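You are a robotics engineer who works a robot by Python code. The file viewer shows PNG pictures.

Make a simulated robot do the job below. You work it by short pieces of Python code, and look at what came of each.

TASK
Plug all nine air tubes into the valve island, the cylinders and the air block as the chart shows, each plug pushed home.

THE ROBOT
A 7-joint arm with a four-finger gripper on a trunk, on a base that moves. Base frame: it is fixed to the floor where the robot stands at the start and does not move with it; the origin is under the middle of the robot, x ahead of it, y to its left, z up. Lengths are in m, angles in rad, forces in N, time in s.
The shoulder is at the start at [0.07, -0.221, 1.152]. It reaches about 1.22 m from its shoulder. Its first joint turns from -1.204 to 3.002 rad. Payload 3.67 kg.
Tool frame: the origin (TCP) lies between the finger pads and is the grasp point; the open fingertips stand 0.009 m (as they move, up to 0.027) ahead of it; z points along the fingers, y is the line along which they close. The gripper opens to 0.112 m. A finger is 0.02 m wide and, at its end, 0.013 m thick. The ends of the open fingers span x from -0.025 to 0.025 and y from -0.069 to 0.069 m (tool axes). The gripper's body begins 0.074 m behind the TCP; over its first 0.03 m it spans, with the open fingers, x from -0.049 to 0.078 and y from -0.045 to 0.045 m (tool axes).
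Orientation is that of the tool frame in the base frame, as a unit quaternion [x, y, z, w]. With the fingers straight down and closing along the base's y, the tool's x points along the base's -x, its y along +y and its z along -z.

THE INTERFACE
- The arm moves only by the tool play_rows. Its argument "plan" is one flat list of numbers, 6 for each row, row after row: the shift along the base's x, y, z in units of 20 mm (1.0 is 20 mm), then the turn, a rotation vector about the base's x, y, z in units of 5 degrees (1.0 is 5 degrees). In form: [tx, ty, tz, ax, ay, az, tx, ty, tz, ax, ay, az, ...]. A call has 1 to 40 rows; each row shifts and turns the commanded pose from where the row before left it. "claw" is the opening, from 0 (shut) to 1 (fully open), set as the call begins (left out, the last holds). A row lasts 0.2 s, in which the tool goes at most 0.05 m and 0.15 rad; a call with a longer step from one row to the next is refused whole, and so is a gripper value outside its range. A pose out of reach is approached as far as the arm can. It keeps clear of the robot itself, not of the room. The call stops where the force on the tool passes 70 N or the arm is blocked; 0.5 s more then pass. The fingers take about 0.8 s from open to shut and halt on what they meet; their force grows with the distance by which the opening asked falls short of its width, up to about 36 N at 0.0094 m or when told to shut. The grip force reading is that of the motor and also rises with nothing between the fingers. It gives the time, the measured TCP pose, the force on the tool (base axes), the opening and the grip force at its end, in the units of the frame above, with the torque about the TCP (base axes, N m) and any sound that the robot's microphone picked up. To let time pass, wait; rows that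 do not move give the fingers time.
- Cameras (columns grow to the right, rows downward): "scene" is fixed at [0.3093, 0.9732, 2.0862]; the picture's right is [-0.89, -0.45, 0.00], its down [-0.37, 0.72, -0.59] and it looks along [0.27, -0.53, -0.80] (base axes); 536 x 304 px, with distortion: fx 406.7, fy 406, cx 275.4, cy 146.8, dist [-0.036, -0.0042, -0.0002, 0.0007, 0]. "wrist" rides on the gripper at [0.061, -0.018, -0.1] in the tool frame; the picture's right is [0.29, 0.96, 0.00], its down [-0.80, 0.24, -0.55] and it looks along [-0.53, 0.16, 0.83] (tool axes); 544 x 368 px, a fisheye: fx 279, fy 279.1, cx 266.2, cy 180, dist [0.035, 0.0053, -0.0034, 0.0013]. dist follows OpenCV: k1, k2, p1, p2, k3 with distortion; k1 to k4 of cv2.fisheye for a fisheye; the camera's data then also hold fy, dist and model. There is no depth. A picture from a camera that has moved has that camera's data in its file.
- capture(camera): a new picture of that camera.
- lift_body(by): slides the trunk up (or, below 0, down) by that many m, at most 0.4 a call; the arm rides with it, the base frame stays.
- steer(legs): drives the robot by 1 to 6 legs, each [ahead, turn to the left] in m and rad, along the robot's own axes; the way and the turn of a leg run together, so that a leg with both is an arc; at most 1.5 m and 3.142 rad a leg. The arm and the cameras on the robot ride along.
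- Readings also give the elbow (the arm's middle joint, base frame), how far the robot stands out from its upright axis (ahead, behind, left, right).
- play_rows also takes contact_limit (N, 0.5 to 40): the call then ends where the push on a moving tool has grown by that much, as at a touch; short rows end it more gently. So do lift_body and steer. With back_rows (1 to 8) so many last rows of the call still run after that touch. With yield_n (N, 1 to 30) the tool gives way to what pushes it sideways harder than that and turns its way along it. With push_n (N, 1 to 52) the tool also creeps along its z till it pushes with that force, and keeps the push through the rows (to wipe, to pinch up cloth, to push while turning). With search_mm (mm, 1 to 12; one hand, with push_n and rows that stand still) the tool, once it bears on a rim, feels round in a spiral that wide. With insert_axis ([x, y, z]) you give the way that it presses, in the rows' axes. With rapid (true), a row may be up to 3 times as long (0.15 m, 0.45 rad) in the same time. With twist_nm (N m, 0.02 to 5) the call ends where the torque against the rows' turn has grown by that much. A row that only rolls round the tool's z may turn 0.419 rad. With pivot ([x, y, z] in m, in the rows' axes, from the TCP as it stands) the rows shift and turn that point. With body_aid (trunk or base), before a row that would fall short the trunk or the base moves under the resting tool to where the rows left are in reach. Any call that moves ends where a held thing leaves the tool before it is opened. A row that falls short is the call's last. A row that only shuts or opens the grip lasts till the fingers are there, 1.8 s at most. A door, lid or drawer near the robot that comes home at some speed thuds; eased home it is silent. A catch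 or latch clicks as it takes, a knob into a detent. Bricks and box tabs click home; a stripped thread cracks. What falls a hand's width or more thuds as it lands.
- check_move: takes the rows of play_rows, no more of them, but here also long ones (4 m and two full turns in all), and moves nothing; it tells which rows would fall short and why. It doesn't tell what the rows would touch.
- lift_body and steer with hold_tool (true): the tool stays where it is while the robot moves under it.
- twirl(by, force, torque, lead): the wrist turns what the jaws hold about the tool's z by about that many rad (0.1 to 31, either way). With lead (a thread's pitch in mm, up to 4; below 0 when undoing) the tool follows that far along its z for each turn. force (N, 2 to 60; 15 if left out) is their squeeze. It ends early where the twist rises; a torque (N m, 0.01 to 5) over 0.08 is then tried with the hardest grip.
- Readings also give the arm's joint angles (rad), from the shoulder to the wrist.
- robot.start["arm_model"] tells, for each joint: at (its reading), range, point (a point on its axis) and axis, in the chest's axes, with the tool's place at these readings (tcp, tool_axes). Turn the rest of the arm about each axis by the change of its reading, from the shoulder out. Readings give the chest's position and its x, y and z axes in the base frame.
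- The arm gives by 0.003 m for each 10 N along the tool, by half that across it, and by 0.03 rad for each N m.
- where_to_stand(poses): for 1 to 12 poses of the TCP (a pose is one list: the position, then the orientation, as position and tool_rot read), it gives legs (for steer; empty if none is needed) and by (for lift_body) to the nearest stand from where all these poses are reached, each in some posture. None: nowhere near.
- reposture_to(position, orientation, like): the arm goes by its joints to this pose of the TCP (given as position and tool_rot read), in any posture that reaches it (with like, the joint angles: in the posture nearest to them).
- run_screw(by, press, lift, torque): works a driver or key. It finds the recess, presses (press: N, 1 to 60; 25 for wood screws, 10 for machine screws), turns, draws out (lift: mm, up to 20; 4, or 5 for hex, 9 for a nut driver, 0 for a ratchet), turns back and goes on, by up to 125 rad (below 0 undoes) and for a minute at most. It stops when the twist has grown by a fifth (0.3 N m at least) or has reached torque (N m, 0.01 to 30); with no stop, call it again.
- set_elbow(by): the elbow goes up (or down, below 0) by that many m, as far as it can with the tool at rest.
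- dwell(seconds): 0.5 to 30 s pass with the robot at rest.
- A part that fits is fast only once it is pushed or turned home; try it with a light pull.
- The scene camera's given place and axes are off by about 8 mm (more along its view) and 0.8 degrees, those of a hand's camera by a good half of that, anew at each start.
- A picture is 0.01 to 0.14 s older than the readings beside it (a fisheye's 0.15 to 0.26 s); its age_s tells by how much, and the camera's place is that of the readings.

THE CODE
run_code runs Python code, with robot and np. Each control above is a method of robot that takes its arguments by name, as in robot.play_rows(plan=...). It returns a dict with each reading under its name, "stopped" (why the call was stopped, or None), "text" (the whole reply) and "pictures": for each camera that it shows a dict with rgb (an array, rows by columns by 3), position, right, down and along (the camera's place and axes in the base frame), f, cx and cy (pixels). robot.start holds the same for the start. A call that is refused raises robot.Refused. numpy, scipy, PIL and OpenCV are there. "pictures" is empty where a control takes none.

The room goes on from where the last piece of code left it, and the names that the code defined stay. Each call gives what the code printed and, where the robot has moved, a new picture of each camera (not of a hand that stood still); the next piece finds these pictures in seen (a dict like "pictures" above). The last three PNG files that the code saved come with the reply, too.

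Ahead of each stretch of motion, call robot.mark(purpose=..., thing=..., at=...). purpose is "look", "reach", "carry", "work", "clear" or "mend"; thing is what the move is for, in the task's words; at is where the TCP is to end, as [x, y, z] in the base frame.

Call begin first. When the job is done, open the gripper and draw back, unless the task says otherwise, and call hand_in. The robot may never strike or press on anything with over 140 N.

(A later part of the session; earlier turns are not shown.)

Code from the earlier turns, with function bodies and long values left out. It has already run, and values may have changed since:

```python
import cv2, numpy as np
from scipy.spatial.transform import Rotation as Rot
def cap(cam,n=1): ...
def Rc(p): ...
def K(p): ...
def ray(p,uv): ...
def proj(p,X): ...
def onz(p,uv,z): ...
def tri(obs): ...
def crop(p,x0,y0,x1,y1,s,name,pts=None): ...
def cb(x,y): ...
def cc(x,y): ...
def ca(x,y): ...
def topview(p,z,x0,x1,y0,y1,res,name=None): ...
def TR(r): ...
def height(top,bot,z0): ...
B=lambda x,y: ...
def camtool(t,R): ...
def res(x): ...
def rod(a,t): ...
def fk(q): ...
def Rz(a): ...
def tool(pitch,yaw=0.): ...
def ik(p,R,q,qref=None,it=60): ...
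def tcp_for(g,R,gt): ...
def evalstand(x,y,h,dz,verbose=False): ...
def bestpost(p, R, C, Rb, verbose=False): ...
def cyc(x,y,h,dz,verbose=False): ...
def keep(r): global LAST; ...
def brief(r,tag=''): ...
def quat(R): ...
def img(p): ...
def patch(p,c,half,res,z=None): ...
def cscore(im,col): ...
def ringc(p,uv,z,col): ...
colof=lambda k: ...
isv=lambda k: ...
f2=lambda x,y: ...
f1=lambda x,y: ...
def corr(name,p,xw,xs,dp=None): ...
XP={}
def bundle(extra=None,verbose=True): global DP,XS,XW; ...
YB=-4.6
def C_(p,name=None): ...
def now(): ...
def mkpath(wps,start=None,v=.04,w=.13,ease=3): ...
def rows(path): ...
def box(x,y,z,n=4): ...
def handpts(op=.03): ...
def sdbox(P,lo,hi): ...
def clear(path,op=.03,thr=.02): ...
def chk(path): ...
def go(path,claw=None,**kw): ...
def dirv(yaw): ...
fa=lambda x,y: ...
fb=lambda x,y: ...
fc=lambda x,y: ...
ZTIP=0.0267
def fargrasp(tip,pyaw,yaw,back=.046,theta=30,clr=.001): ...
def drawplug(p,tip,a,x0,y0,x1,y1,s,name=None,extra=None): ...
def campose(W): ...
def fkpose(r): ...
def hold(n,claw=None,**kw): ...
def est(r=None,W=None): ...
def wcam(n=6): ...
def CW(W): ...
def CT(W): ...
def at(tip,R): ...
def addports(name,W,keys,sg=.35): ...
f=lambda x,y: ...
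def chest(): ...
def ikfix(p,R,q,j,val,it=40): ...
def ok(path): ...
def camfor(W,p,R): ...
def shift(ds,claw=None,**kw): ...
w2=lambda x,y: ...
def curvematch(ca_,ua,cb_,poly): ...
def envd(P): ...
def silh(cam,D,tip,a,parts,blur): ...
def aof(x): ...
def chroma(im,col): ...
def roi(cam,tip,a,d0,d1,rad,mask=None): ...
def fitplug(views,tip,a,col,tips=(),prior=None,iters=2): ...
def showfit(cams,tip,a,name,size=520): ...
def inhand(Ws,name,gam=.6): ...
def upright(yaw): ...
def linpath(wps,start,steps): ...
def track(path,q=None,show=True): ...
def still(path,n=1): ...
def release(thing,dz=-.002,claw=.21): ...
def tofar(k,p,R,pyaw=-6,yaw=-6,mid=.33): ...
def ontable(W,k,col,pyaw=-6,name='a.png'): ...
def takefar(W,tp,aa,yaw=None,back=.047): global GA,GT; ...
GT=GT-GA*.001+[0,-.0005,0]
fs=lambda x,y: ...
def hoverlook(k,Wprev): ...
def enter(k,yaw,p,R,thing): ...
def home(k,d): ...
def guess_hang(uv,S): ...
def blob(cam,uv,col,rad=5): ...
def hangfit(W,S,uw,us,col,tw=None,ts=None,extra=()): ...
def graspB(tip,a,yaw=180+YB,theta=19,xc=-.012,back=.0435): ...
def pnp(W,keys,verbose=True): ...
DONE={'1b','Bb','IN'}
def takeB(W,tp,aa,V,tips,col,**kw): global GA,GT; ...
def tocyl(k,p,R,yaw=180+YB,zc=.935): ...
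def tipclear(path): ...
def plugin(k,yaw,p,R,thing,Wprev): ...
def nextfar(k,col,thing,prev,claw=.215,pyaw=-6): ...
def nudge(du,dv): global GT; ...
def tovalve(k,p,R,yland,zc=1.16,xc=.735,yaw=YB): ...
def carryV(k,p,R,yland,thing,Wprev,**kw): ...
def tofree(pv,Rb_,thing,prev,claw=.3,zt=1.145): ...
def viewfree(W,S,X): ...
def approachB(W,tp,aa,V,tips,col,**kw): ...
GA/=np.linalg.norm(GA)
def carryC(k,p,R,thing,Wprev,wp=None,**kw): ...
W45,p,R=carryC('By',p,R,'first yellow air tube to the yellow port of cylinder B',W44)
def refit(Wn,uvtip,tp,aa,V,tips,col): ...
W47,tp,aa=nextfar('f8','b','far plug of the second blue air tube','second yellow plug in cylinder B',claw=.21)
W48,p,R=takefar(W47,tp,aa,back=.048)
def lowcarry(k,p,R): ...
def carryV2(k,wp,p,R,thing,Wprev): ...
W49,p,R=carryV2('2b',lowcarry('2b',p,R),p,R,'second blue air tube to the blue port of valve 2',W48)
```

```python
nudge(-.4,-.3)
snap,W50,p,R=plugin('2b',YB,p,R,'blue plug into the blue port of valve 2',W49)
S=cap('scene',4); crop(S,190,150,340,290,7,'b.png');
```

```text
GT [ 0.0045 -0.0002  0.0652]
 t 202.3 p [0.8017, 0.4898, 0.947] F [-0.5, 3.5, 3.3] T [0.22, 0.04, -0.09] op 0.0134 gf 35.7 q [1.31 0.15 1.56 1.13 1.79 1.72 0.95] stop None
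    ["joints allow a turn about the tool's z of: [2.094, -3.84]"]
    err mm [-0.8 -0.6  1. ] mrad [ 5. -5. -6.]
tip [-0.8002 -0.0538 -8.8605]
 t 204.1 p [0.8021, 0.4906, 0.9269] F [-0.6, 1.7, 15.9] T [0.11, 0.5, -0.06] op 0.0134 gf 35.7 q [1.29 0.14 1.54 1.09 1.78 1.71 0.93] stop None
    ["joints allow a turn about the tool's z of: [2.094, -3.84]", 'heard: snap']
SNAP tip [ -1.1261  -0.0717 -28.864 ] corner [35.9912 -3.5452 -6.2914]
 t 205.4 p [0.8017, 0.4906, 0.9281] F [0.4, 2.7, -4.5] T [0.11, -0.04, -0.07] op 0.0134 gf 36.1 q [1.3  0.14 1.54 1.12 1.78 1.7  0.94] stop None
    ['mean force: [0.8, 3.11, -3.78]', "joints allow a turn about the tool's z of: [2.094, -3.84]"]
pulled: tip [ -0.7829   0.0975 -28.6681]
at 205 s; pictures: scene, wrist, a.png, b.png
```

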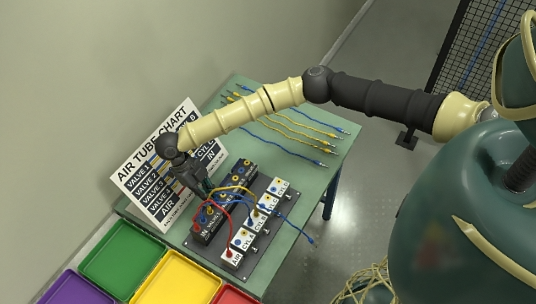

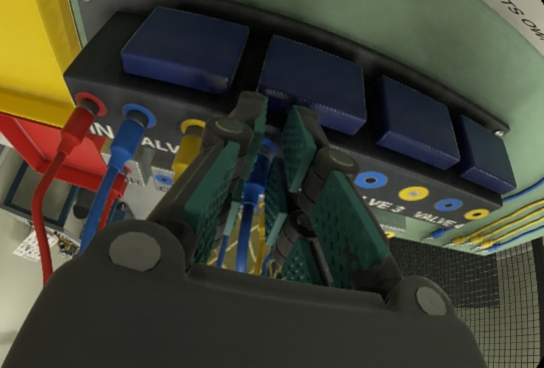

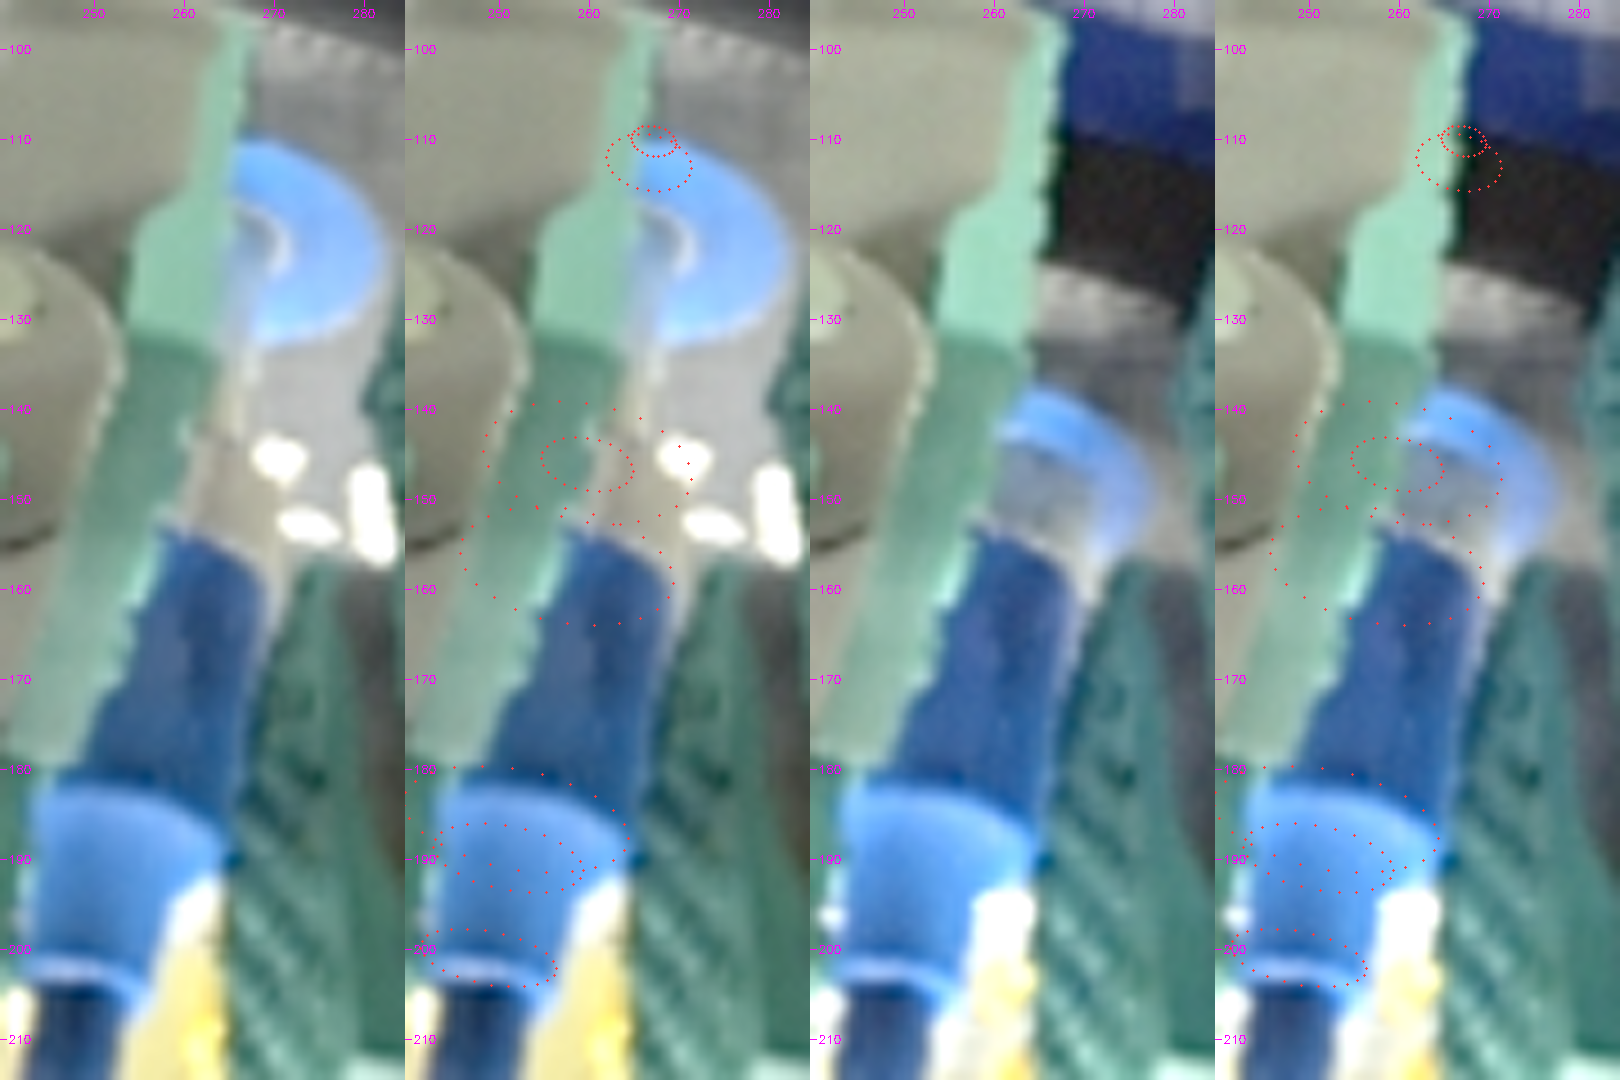

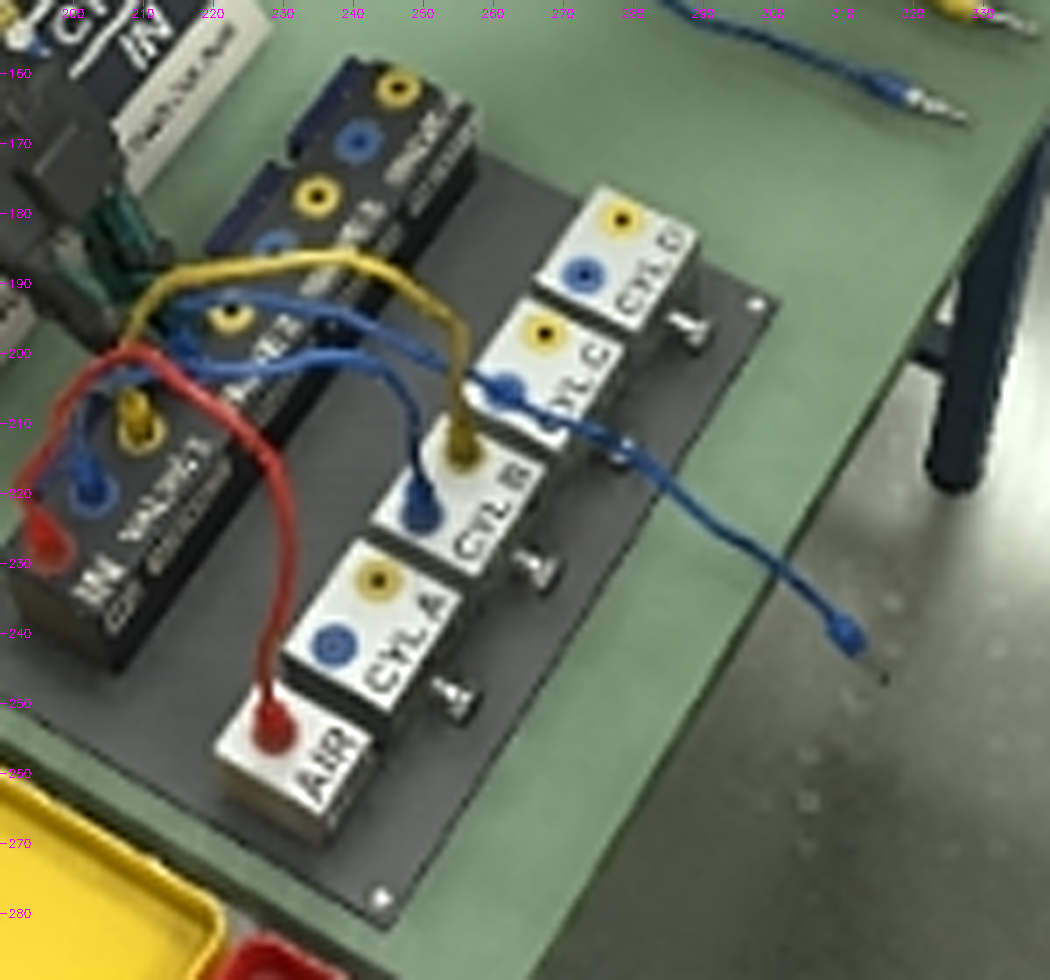

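```python
def tofree(X_,Rb_,thing,prev,zt=1.145,dist=.095):
    pv=tcp_for(X_,Rb_,(-.012,0,ZTIP))-Rb_[:,2]*dist
    release(prev,claw=.2)
    p,R=est()
    robot.mark(purpose='reach',thing=thing,at=[float(v) for v in pv+Rb_[:,2]*dist])
    Rmid=Rot.from_matrix([tool(90,150),Rb_]).mean([.5,.5]).as_matrix()
    wp=[(p-R[:,2]*.06+[.006,0,0],R),((.82,p[1]-.01,zt-.02),tool(110,10)),((.63,(p[1]+pv[1])/2,zt),tool(92,85)),((pv[0]+.015,pv[1],pv[2]+.08),Rmid),(pv,Rb_)]
    path=still(mkpath(wp,start=(p,R),v=.04,w=.145)); clear(path,op=.03,thr=.012); track(path)
    assert ok(path)
    r=go(path)
    W,S=wcam(),cap('scene',6); viewfree(W,S,X_); return W,S
S13=cap('scene',6); uv=blob(S13,(310,240),'b',4); X_=guess_hang(uv,S13); print(uv,X_)
W51,S14=tofree(X_+[0,-.002,0],tool(79,180),'free plug of the second blue air tube','blue plug in valve 2')
crop(S13,295,225,330,255,20,'b.png');
```

```text
[310.0452 239.6002] [0.4589 0.4271 0.772 ]
 t 206.1 p [0.801, 0.4885, 0.9278] F [-0.7, -0.1, 0.2] T [-0.05, 0.0, 0.01] op 0.0228 gf 0.1 q [1.3  0.14 1.54 1.11 1.78 1.7  0.94] stop None
    ["joints allow a turn about the tool's z of: [2.094, -3.84]"]
rows 30 {('tips', 'valve'): (0.0036, 0), ('tips', 'sol'): (0.0045, 0)}
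q min [ 1.24  0.11  1.35  1.03  1.29  1.43 -1.59] max [1.54 0.57 1.65 2.29 1.81 1.83 0.92] end [ 1.24  0.55  1.35  2.2   1.29  1.43 -1.59]
 t 212.5 p [0.4714, 0.4273, 0.8945] F [-0.4, 0.0, -0.2] T [-0.02, -0.02, 0.01] op 0.0228 gf 0.1 q [ 1.34  0.52  1.25  2.2   1.34  1.34 -1.57] stop None
    ["joints allow a turn about the tool's z of: [4.712, -1.396]"]
    err mm [1.1 2.2 0.7] mrad [-1.  0.  6.]
[259 104] [310 239]
at 213 s; pictures: scene, wrist, a.png, b.png
```

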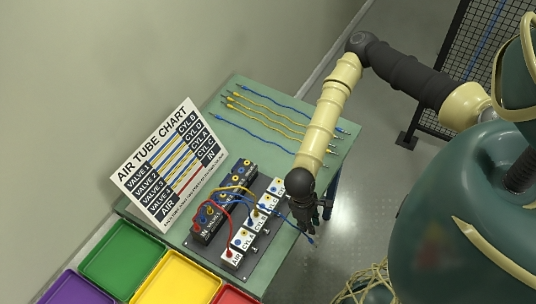

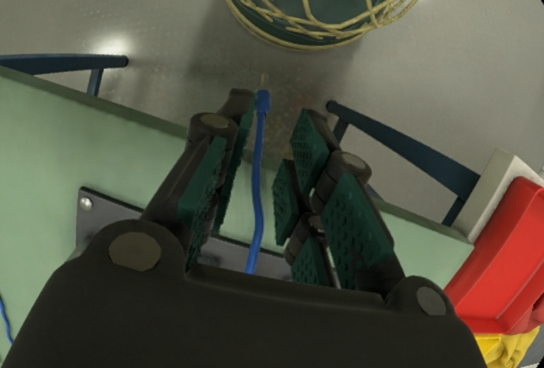

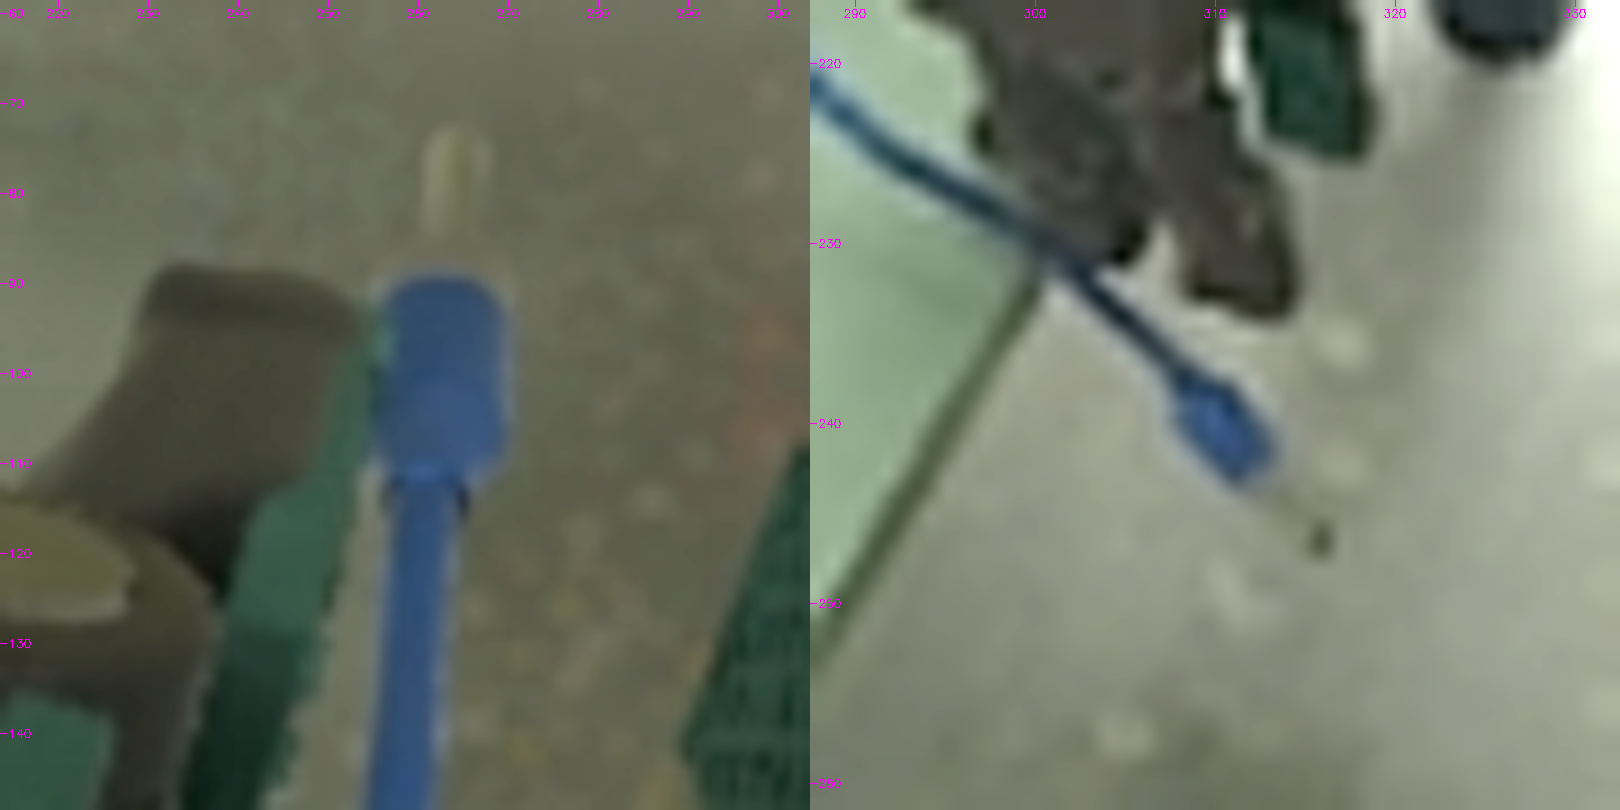

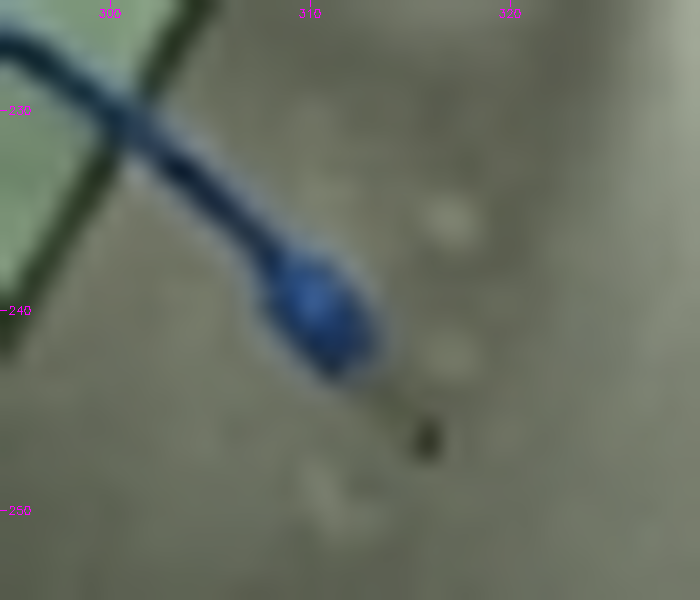

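```python
tp,aa,V,tips=hangfit(W51,S14,(262.5,100),(310.3,240.3),'b',(264.2,76),(315.8,246.4))
def approachB(W,tp,aa,V,tips,col,**kw):
    pg,Rg=graspB(tp+[0,0,-.003],aa,**kw); p,R=est(W['r'],W)
    path=still(mkpath([(pg-Rg[:,2]*.055+Rg[:,0]*.004,Rg),(pg-Rg[:,2]*.016,Rg)],start=(p,R),v=.02)); clear(path,op=.034,thr=.012)
    assert ok(path); r=go(path,claw=.31)
    Wn=wcam(); cw2=CW(Wn)
    tp2,aa2=fitplug(V+[(cw2,None)],tp,aa,col,tips=tips); print('tip px',proj(cw2,tp2))
    showfit([cw2],tp2,aa2,'a.png',900); return Wn,tp2,aa2
W52,tp2,aa2=approachB(W51,tp,aa,V,tips,'b',back=.0445)
```

```text
pnp: too few ports
mid [0.4584 0.4289 0.772 ] [array([ 0.2667, -0.7772]), array([-0.1814, -0.0643])]
tipL [0.4355 0.4244 0.7303] [array([0.0091, 0.1278]), array([0.0361, 0.0363])] 0.047837088968312874
tip [0.4349 0.4249 0.7277] a [-0.4873 -0.0565 -0.8714] tilt 60.6 az 186.6 sd mm [0.2 0.1 0.8] deg [0.5 0.3]
rows 8 {}
 t 214.5 p [0.452, 0.4292, 0.8076] F [0.3, -0.2, 0.0] T [0.0, 0.03, 0.01] op 0.0343 gf 0.0 q [ 1.24  0.46  1.16  2.11  1.2   1.34 -1.48] stop None
    ["joints allow a turn about the tool's z of: [4.887, -1.571]"]
    err mm [-0.4 -2.   0.2] mrad [3. 4. 3.]
tip [0.4358 0.4248 0.724 ] a [-0.4683 -0.0571 -0.8817] tilt 61.8 az 187.0 sd mm [0.1 0.1 0.5] deg [0.4 0.2]
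tip px [[268.5356 106.1118]]
at 214 s; pictures: scene, wrist, a.png
```

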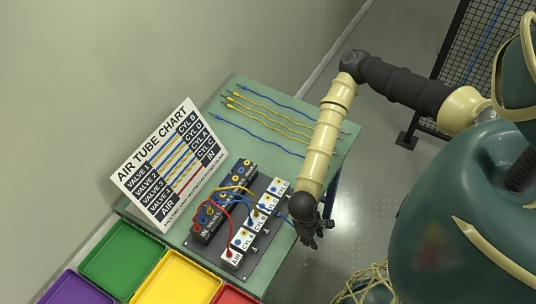

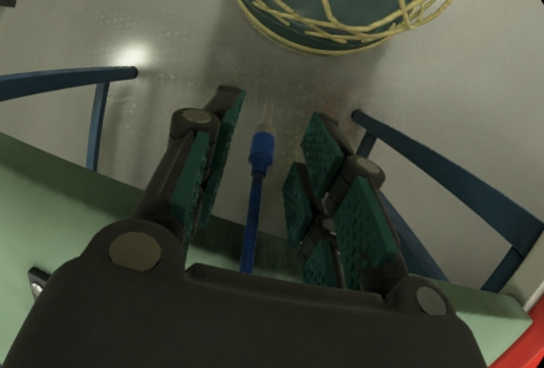

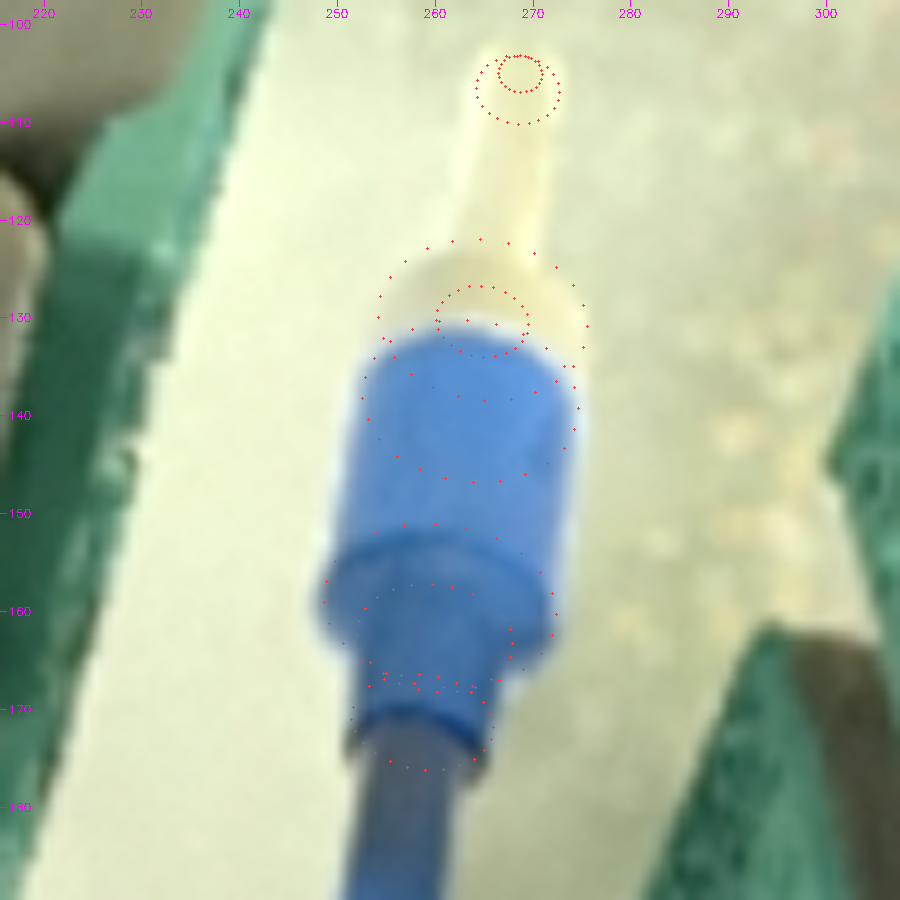

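```python
tp2,aa2=refit(W52,(268.6,105.3),tp2,aa2,V,tips,'b')
W53,p,R=takeB(W52,tp2,aa2,V,tips,'b',back=.0445); print(GT,GA,'crossing',(GT[2]-ZTIP)/GA[2])
```

```text
tip [0.4353 0.4247 0.7243] a [-0.479  -0.0593 -0.8758] tilt 61.1 az 187.1 sd mm [0.1 0.  0.5] deg [0.2 0.1]
rows 3 {}
 t 215.4 p [0.4486, 0.43, 0.7918] F [0.4, 0.0, -0.1] T [-0.04, 0.0, -0.02] op 0.0343 gf 0.1 q [ 1.23  0.45  1.14  2.1   1.16  1.32 -1.46] stop None
    ["joints allow a turn about the tool's z of: [4.887, -1.745]"]
    err mm [-0.6 -0.  -1.9] mrad [ 3.  2. -2.]
 t 216.2 p [0.4483, 0.4303, 0.7918] F [0.7, 0.1, -0.5] T [0.0, -0.01, 0.03] op 0.0144 gf 35.6 q [ 1.22  0.45  1.14  2.1   1.16  1.33 -1.46] stop None
    ['mean force: [-0.17, -0.03, 0.09]', "joints allow a turn about the tool's z of: [4.887, -1.745]"]
tip [ 0.0026 -0.0002  0.0684] a [ 0.3216 -0.0001  0.9469] tilt -71.2 az 360.0 sd mm [0.1 0.1 0.2] deg [0.2 0.2]
before close [ 0.0024 -0.0006  0.0678] [ 0.324  -0.0019  0.9461] -> [ 0.0026 -0.0002  0.0684] [ 0.3216 -0.0001  0.9469]
[ 0.0026 -0.      0.0684] [ 0.3216 -0.0001  0.9469] crossing 0.043987620279330696
at 216 s; pictures: scene, wrist, a.png
```

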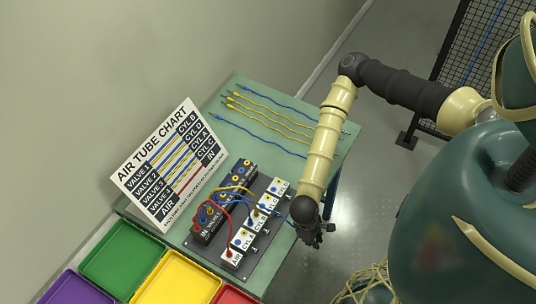

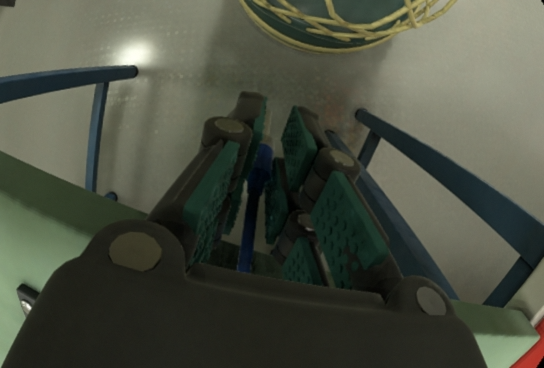

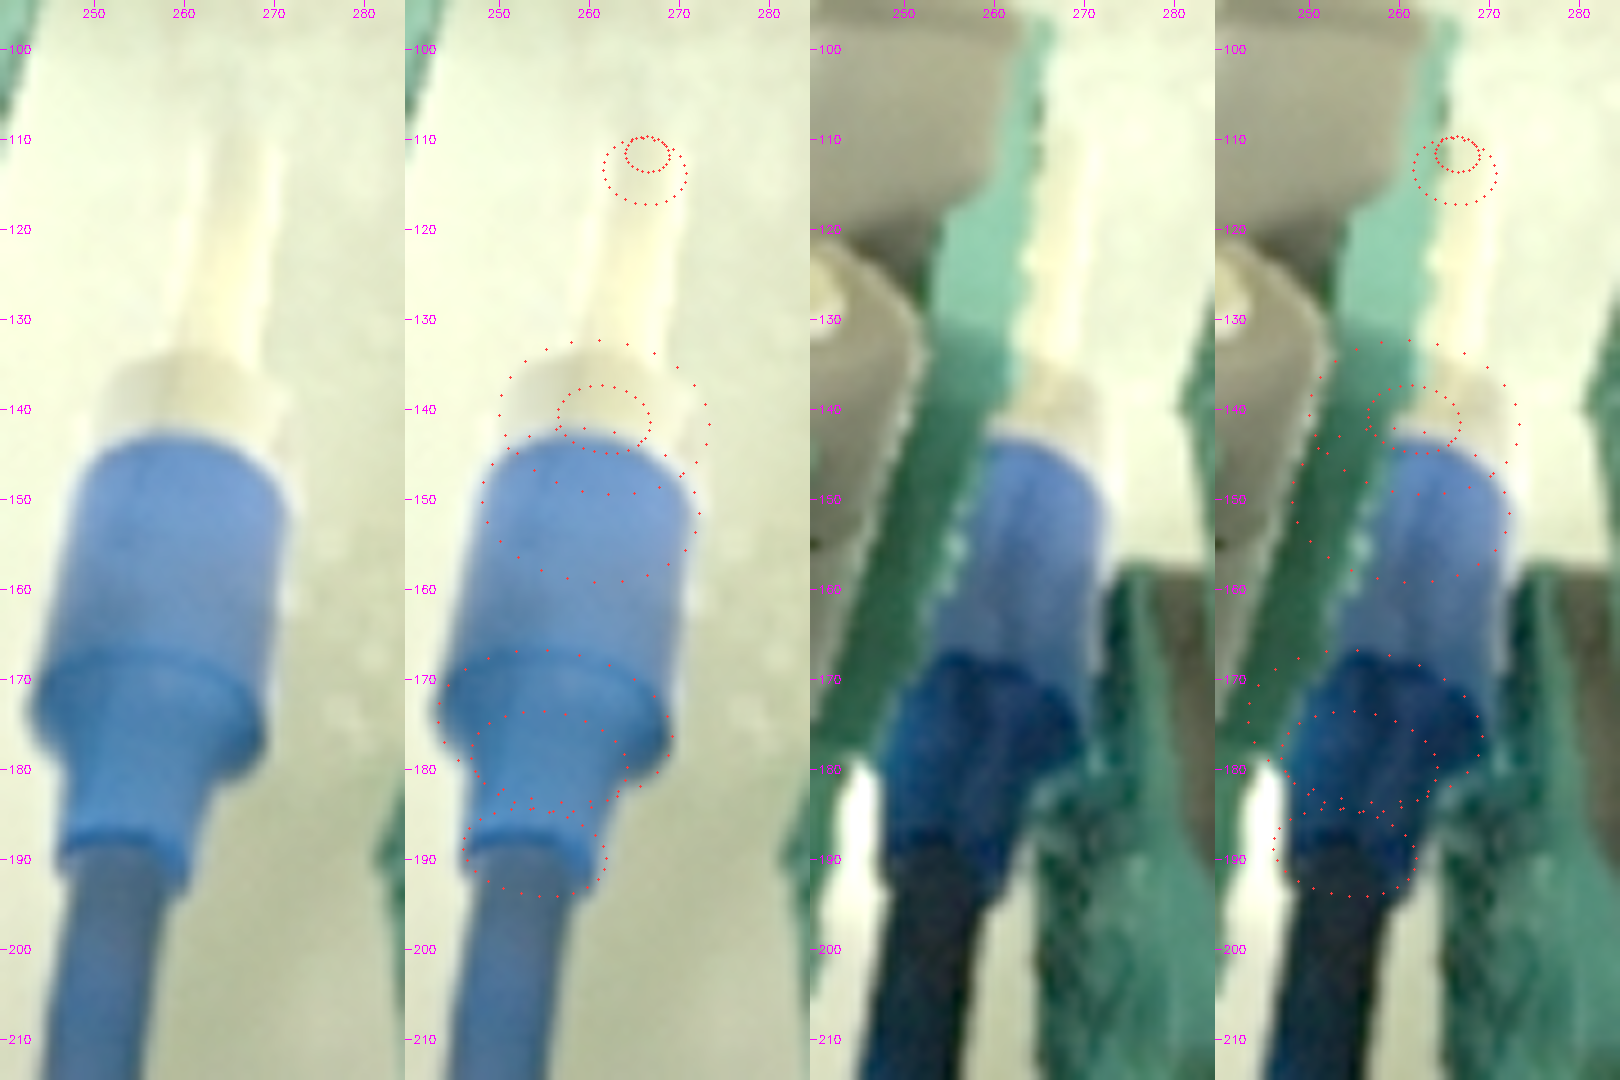

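```python
nudge(.6,-1.0)
W54,p,R=carryC('Db',p,R,'second blue air tube to the blue port of cylinder D',W53)
```

```text
GT [0.0033 0.0002 0.0686]
rows 16 {}
tip clearance {'cyl': 0.02}
q min [ 1.23  0.45  1.14  2.12  0.93  1.34 -1.48] max [ 1.52  0.67  1.27  2.39  1.16  1.46 -1.31] end [ 1.48  0.66  1.24  2.24  0.93  1.34 -1.48]
 t 219.7 p [0.614, 0.3567, 0.9629] F [-0.5, 0.2, -0.4] T [0.0, 0.01, 0.01] op 0.0144 gf 35.9 q [ 1.47  0.66  1.25  2.24  0.93  1.34 -1.48] stop None
    ["joints allow a turn about the tool's z of: [5.236, -2.967]"]
    err mm [ 0.1 -1.2 -1.4] mrad [ 2. -0.  4.]
pnp ['Ab', 'Ay', 'Cb', 'Dy'] shift mm [0.44 0.27 0.2 ] mrad [-0.8 -0.4  0.4] px [0.1 0.  0.2 0.1]
tip [ 1.1663 -0.7489 19.7282] [ 0.0024  0.0013 -1.    ] tip px [[266.883  111.8995]]
at 220 s; pictures: scene, wrist, a.png, b.png
```

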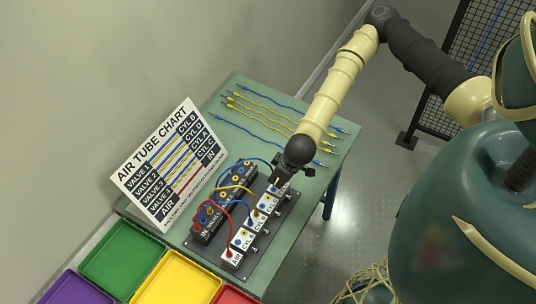

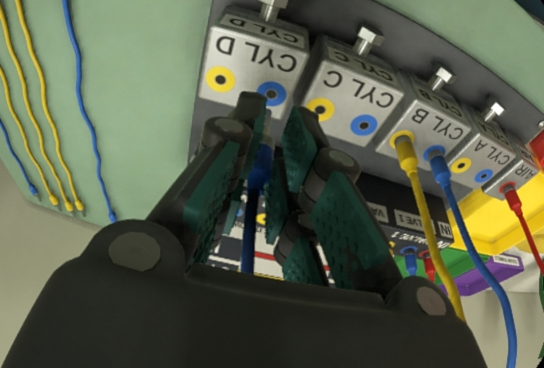

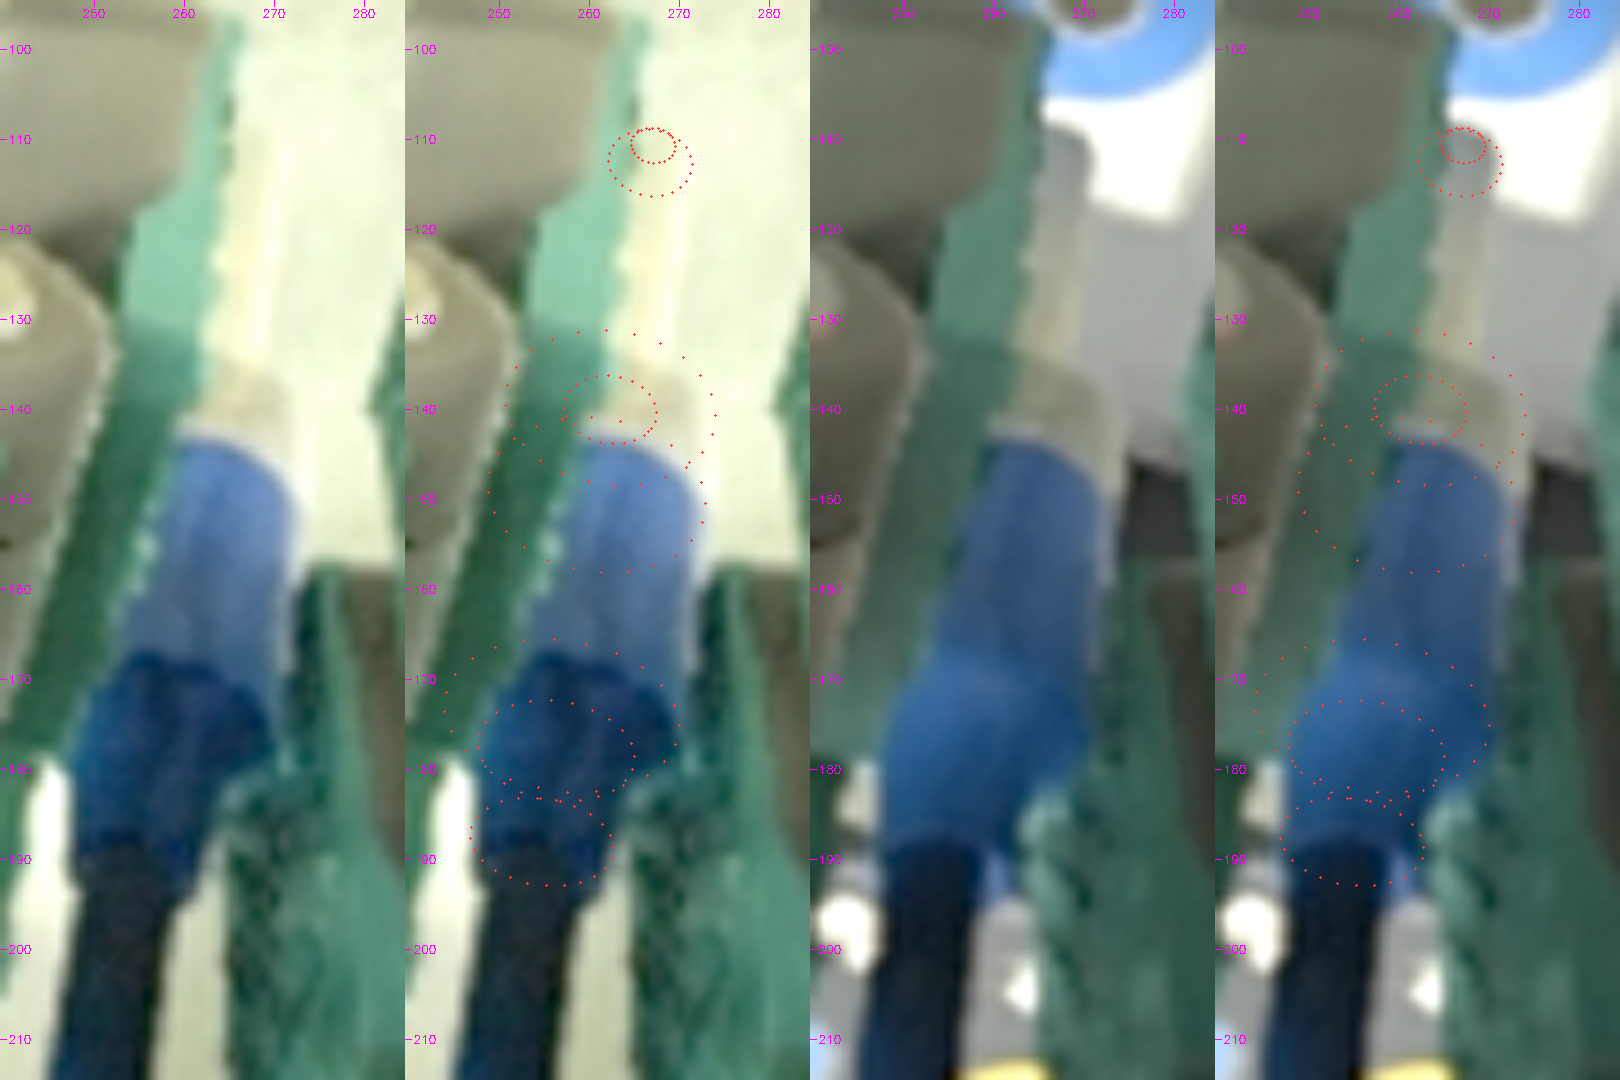

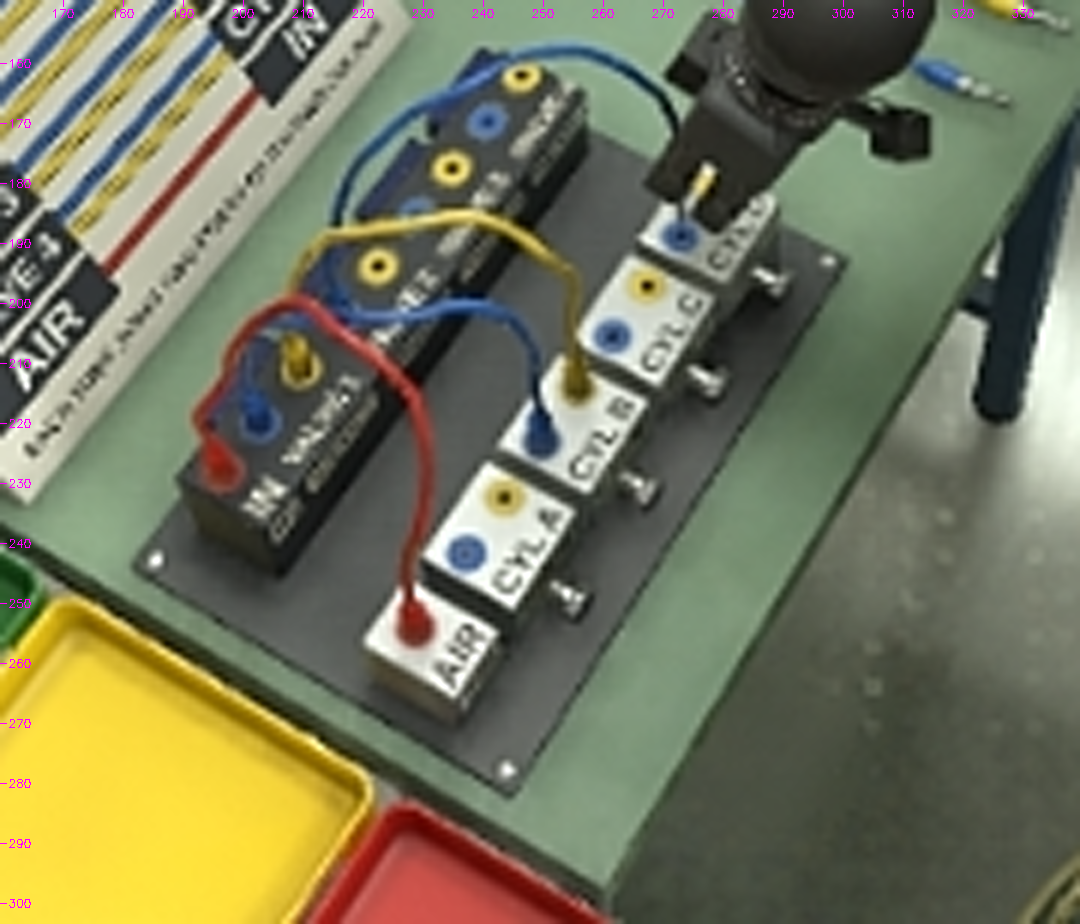

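```python
nudge(-.3,-.4)
snap,W55,p,R=plugin('Db',180+YB,p,R,'second blue plug into the blue port of cylinder D',W54)
print(snap,p)
```

```text
GT [ 0.0034 -0.      0.0686]
 t 221.4 p [0.6135, 0.3586, 0.9346] F [1.7, -1.5, 0.1] T [-0.12, -0.09, -0.04] op 0.0142 gf 35.6 q [ 1.44  0.65  1.22  2.22  0.87  1.32 -1.46] stop None
    ["joints allow a turn about the tool's z of: [5.411, -2.967]"]
    err mm [-0.5  0.5  1.2] mrad [-2. -6. -7.]
tip [ 0.5331  0.8523 -7.7847]
 t 223.2 p [0.6135, 0.3596, 0.9142] F [2.2, -3.3, 17.8] T [-0.05, -0.36, -0.05] op 0.0142 gf 35.8 q [ 1.41  0.64  1.2   2.2   0.83  1.31 -1.45] stop None
    ["joints allow a turn about the tool's z of: [5.411, -3.142]", 'heard: snap']
SNAP tip [  0.7353   0.4311 -29.5065] corner [-33.604    3.4075   2.6897]
 t 224.1 p [0.6144, 0.3596, 0.9146] F [1.1, -0.9, -9.9] T [-0.06, 0.12, -0.03] op 0.0142 gf 36.5 q [ 1.41  0.64  1.21  2.19  0.85  1.31 -1.46] stop None
    ['mean force: [1.72, -1.73, -8.58]', "joints allow a turn about the tool's z of: [5.411, -3.142]"]
pulled: tip [  0.0713   0.329  -29.417 ]
True [0.6144 0.3584 0.9151]
at 224 s; pictures: scene, wrist, a.png
```

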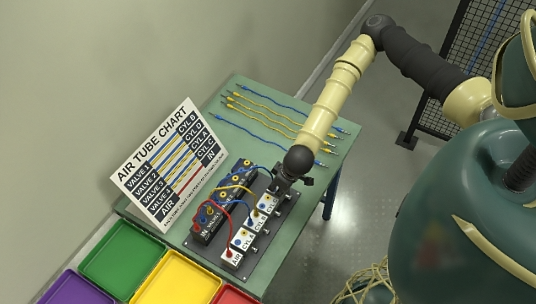

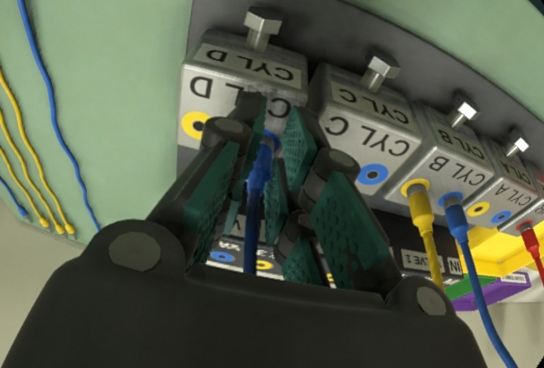

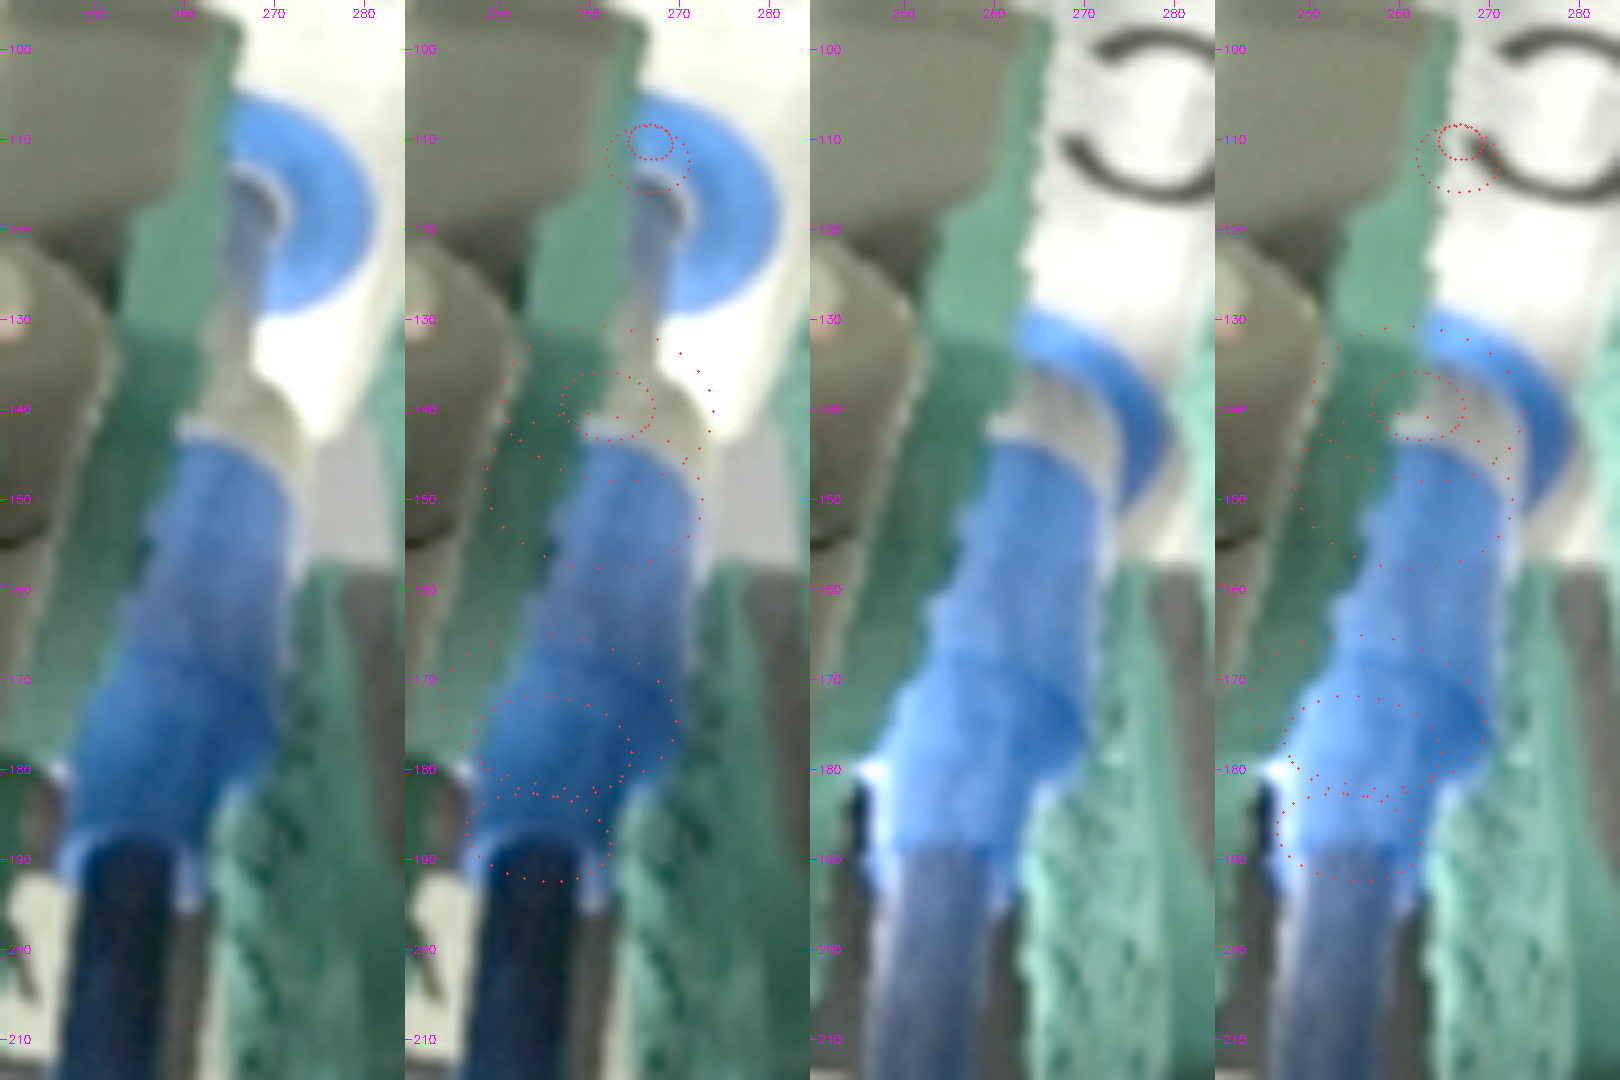

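```python
import inspect
print(DONE)
S=cap('scene',6)
print({k:np.round(v,3).tolist() for k,v in XP.items()})
```

```text
{'1b', 'By', 'Db', '1y', 'AIR', '2b', 'IN', 'Bb'}
{'1b': [0.78, 0.566, 0.898], '1y': [0.777, 0.53, 0.898], '2b': [0.774, 0.493, 0.898], '2y': [0.771, 0.456, 0.898], '3b': [0.768, 0.42, 0.898], '3y': [0.765, 0.383, 0.898], '4b': [0.762, 0.346, 0.898], '4y': [0.759, 0.309, 0.898], 'AIR': [0.654, 0.624, 0.878], 'Ab': [0.65, 0.577, 0.878], 'Ay': [0.647, 0.54, 0.878], 'Bb': [0.645, 0.503, 0.878], 'By': [0.642, 0.467, 0.878], 'Cb': [0.639, 0.43, 0.878], 'Cy': [0.636, 0.393, 0.878], 'Db': [0.633, 0.357, 0.878], 'Dy': [0.63, 0.32, 0.878], 'IN': [0.782, 0.6, 0.898], 'chartR': [0.867, 0.262, 0.825], 'corner': [0.457, -0.086, 0.818], 'f1': [1.013, -0.108, 0.826], 'f2': [1.022, -0.071, 0.826], 'f3': [1.038, -0.02, 0.826], 'f4': [1.048, 0.014, 0.826], 'f5': [1.029, 0.049, 0.826], 'f6': [1.047, 0.088, 0.826], 'f7': [1.043, 0.121, 0.826], 'f8': [1.042, 0.174, 0.826], 'f9': [1.045, 0.215, 0.826], 'n1': [0.476, -0.053, 0.826], 'n8': [0.504, 0.23, 0.826], 'n9': [0.507, 0.274, 0.826], 'screw': [0.56, 0.308, 0.828], 'chb': [1.051, 0.248, 0.821], 'sol': [0.795, 0.297, 0.888], 'vcorner': [0.779, 0.298, 0.897]}
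at 224 s; pictures: none, as the robot has not moved
```

```python
crop(S,150,60,370,300,5,'a.png');
```

```text
at 224 s; pictures: a.png
```

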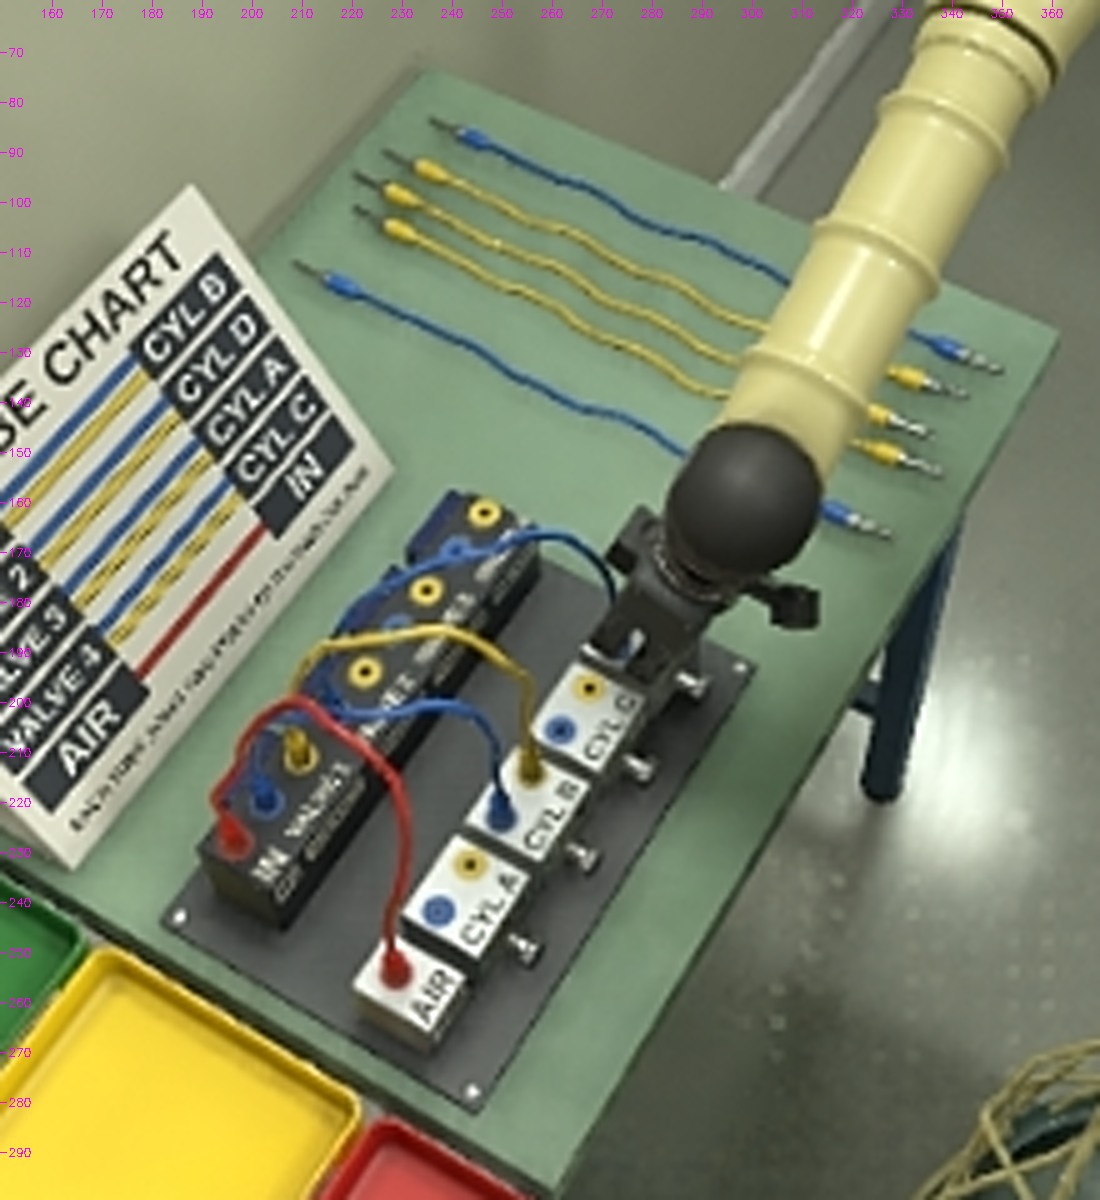

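```python
print('last hang',X_)
W56,tp,aa=nextfar('f5','y','far plug of the second yellow tube','second blue tube',claw=.21)
print(tp,aa)
```

```text
last hang [0.4589 0.4271 0.772 ]
 t 225.0 p [0.6132, 0.3585, 0.9156] F [0.5, -0.1, -0.1] T [0.02, -0.04, -0.02] op 0.0236 gf 0.0 q [ 1.41  0.64  1.21  2.19  0.86  1.31 -1.46] stop None
    ["joints allow a turn about the tool's z of: [5.411, -3.142]"]
rows 34 {('tips', 'cyl'): (0.0048, 0)}
q min [ 0.97  0.65  1.22  1.43  0.08  0.63 -1.46] max [1.5  1.24 1.75 2.32 1.45 1.49 1.37] end [0.97 0.78 1.75 1.43 0.08 0.63 1.37]
 t 232.2 p [0.9649, 0.0559, 0.8692] F [0.1, 0.3, -0.7] T [0.0, 0.0, -0.01] op 0.0236 gf 0.1 q [0.97 0.78 1.74 1.44 0.09 0.64 1.36] stop None
    ["joints allow a turn about the tool's z of: [2.269, -6.283]"]
    err mm [-1.4  0.5 -0.3] mrad [-2.  4. -0.]
tip [1.0281 0.0475 0.8259] a [ 0.9956 -0.0941  0.0001] tilt -0.0 az 354.6 sd mm [0.1 0.1 0.1] deg [0.1 0.2]
moved [-0.4455 -1.4371 -0.1831]
[1.0281 0.0475 0.8259] [ 0.9956 -0.0941  0.0001]
at 232 s; pictures: scene, wrist, a.png
```

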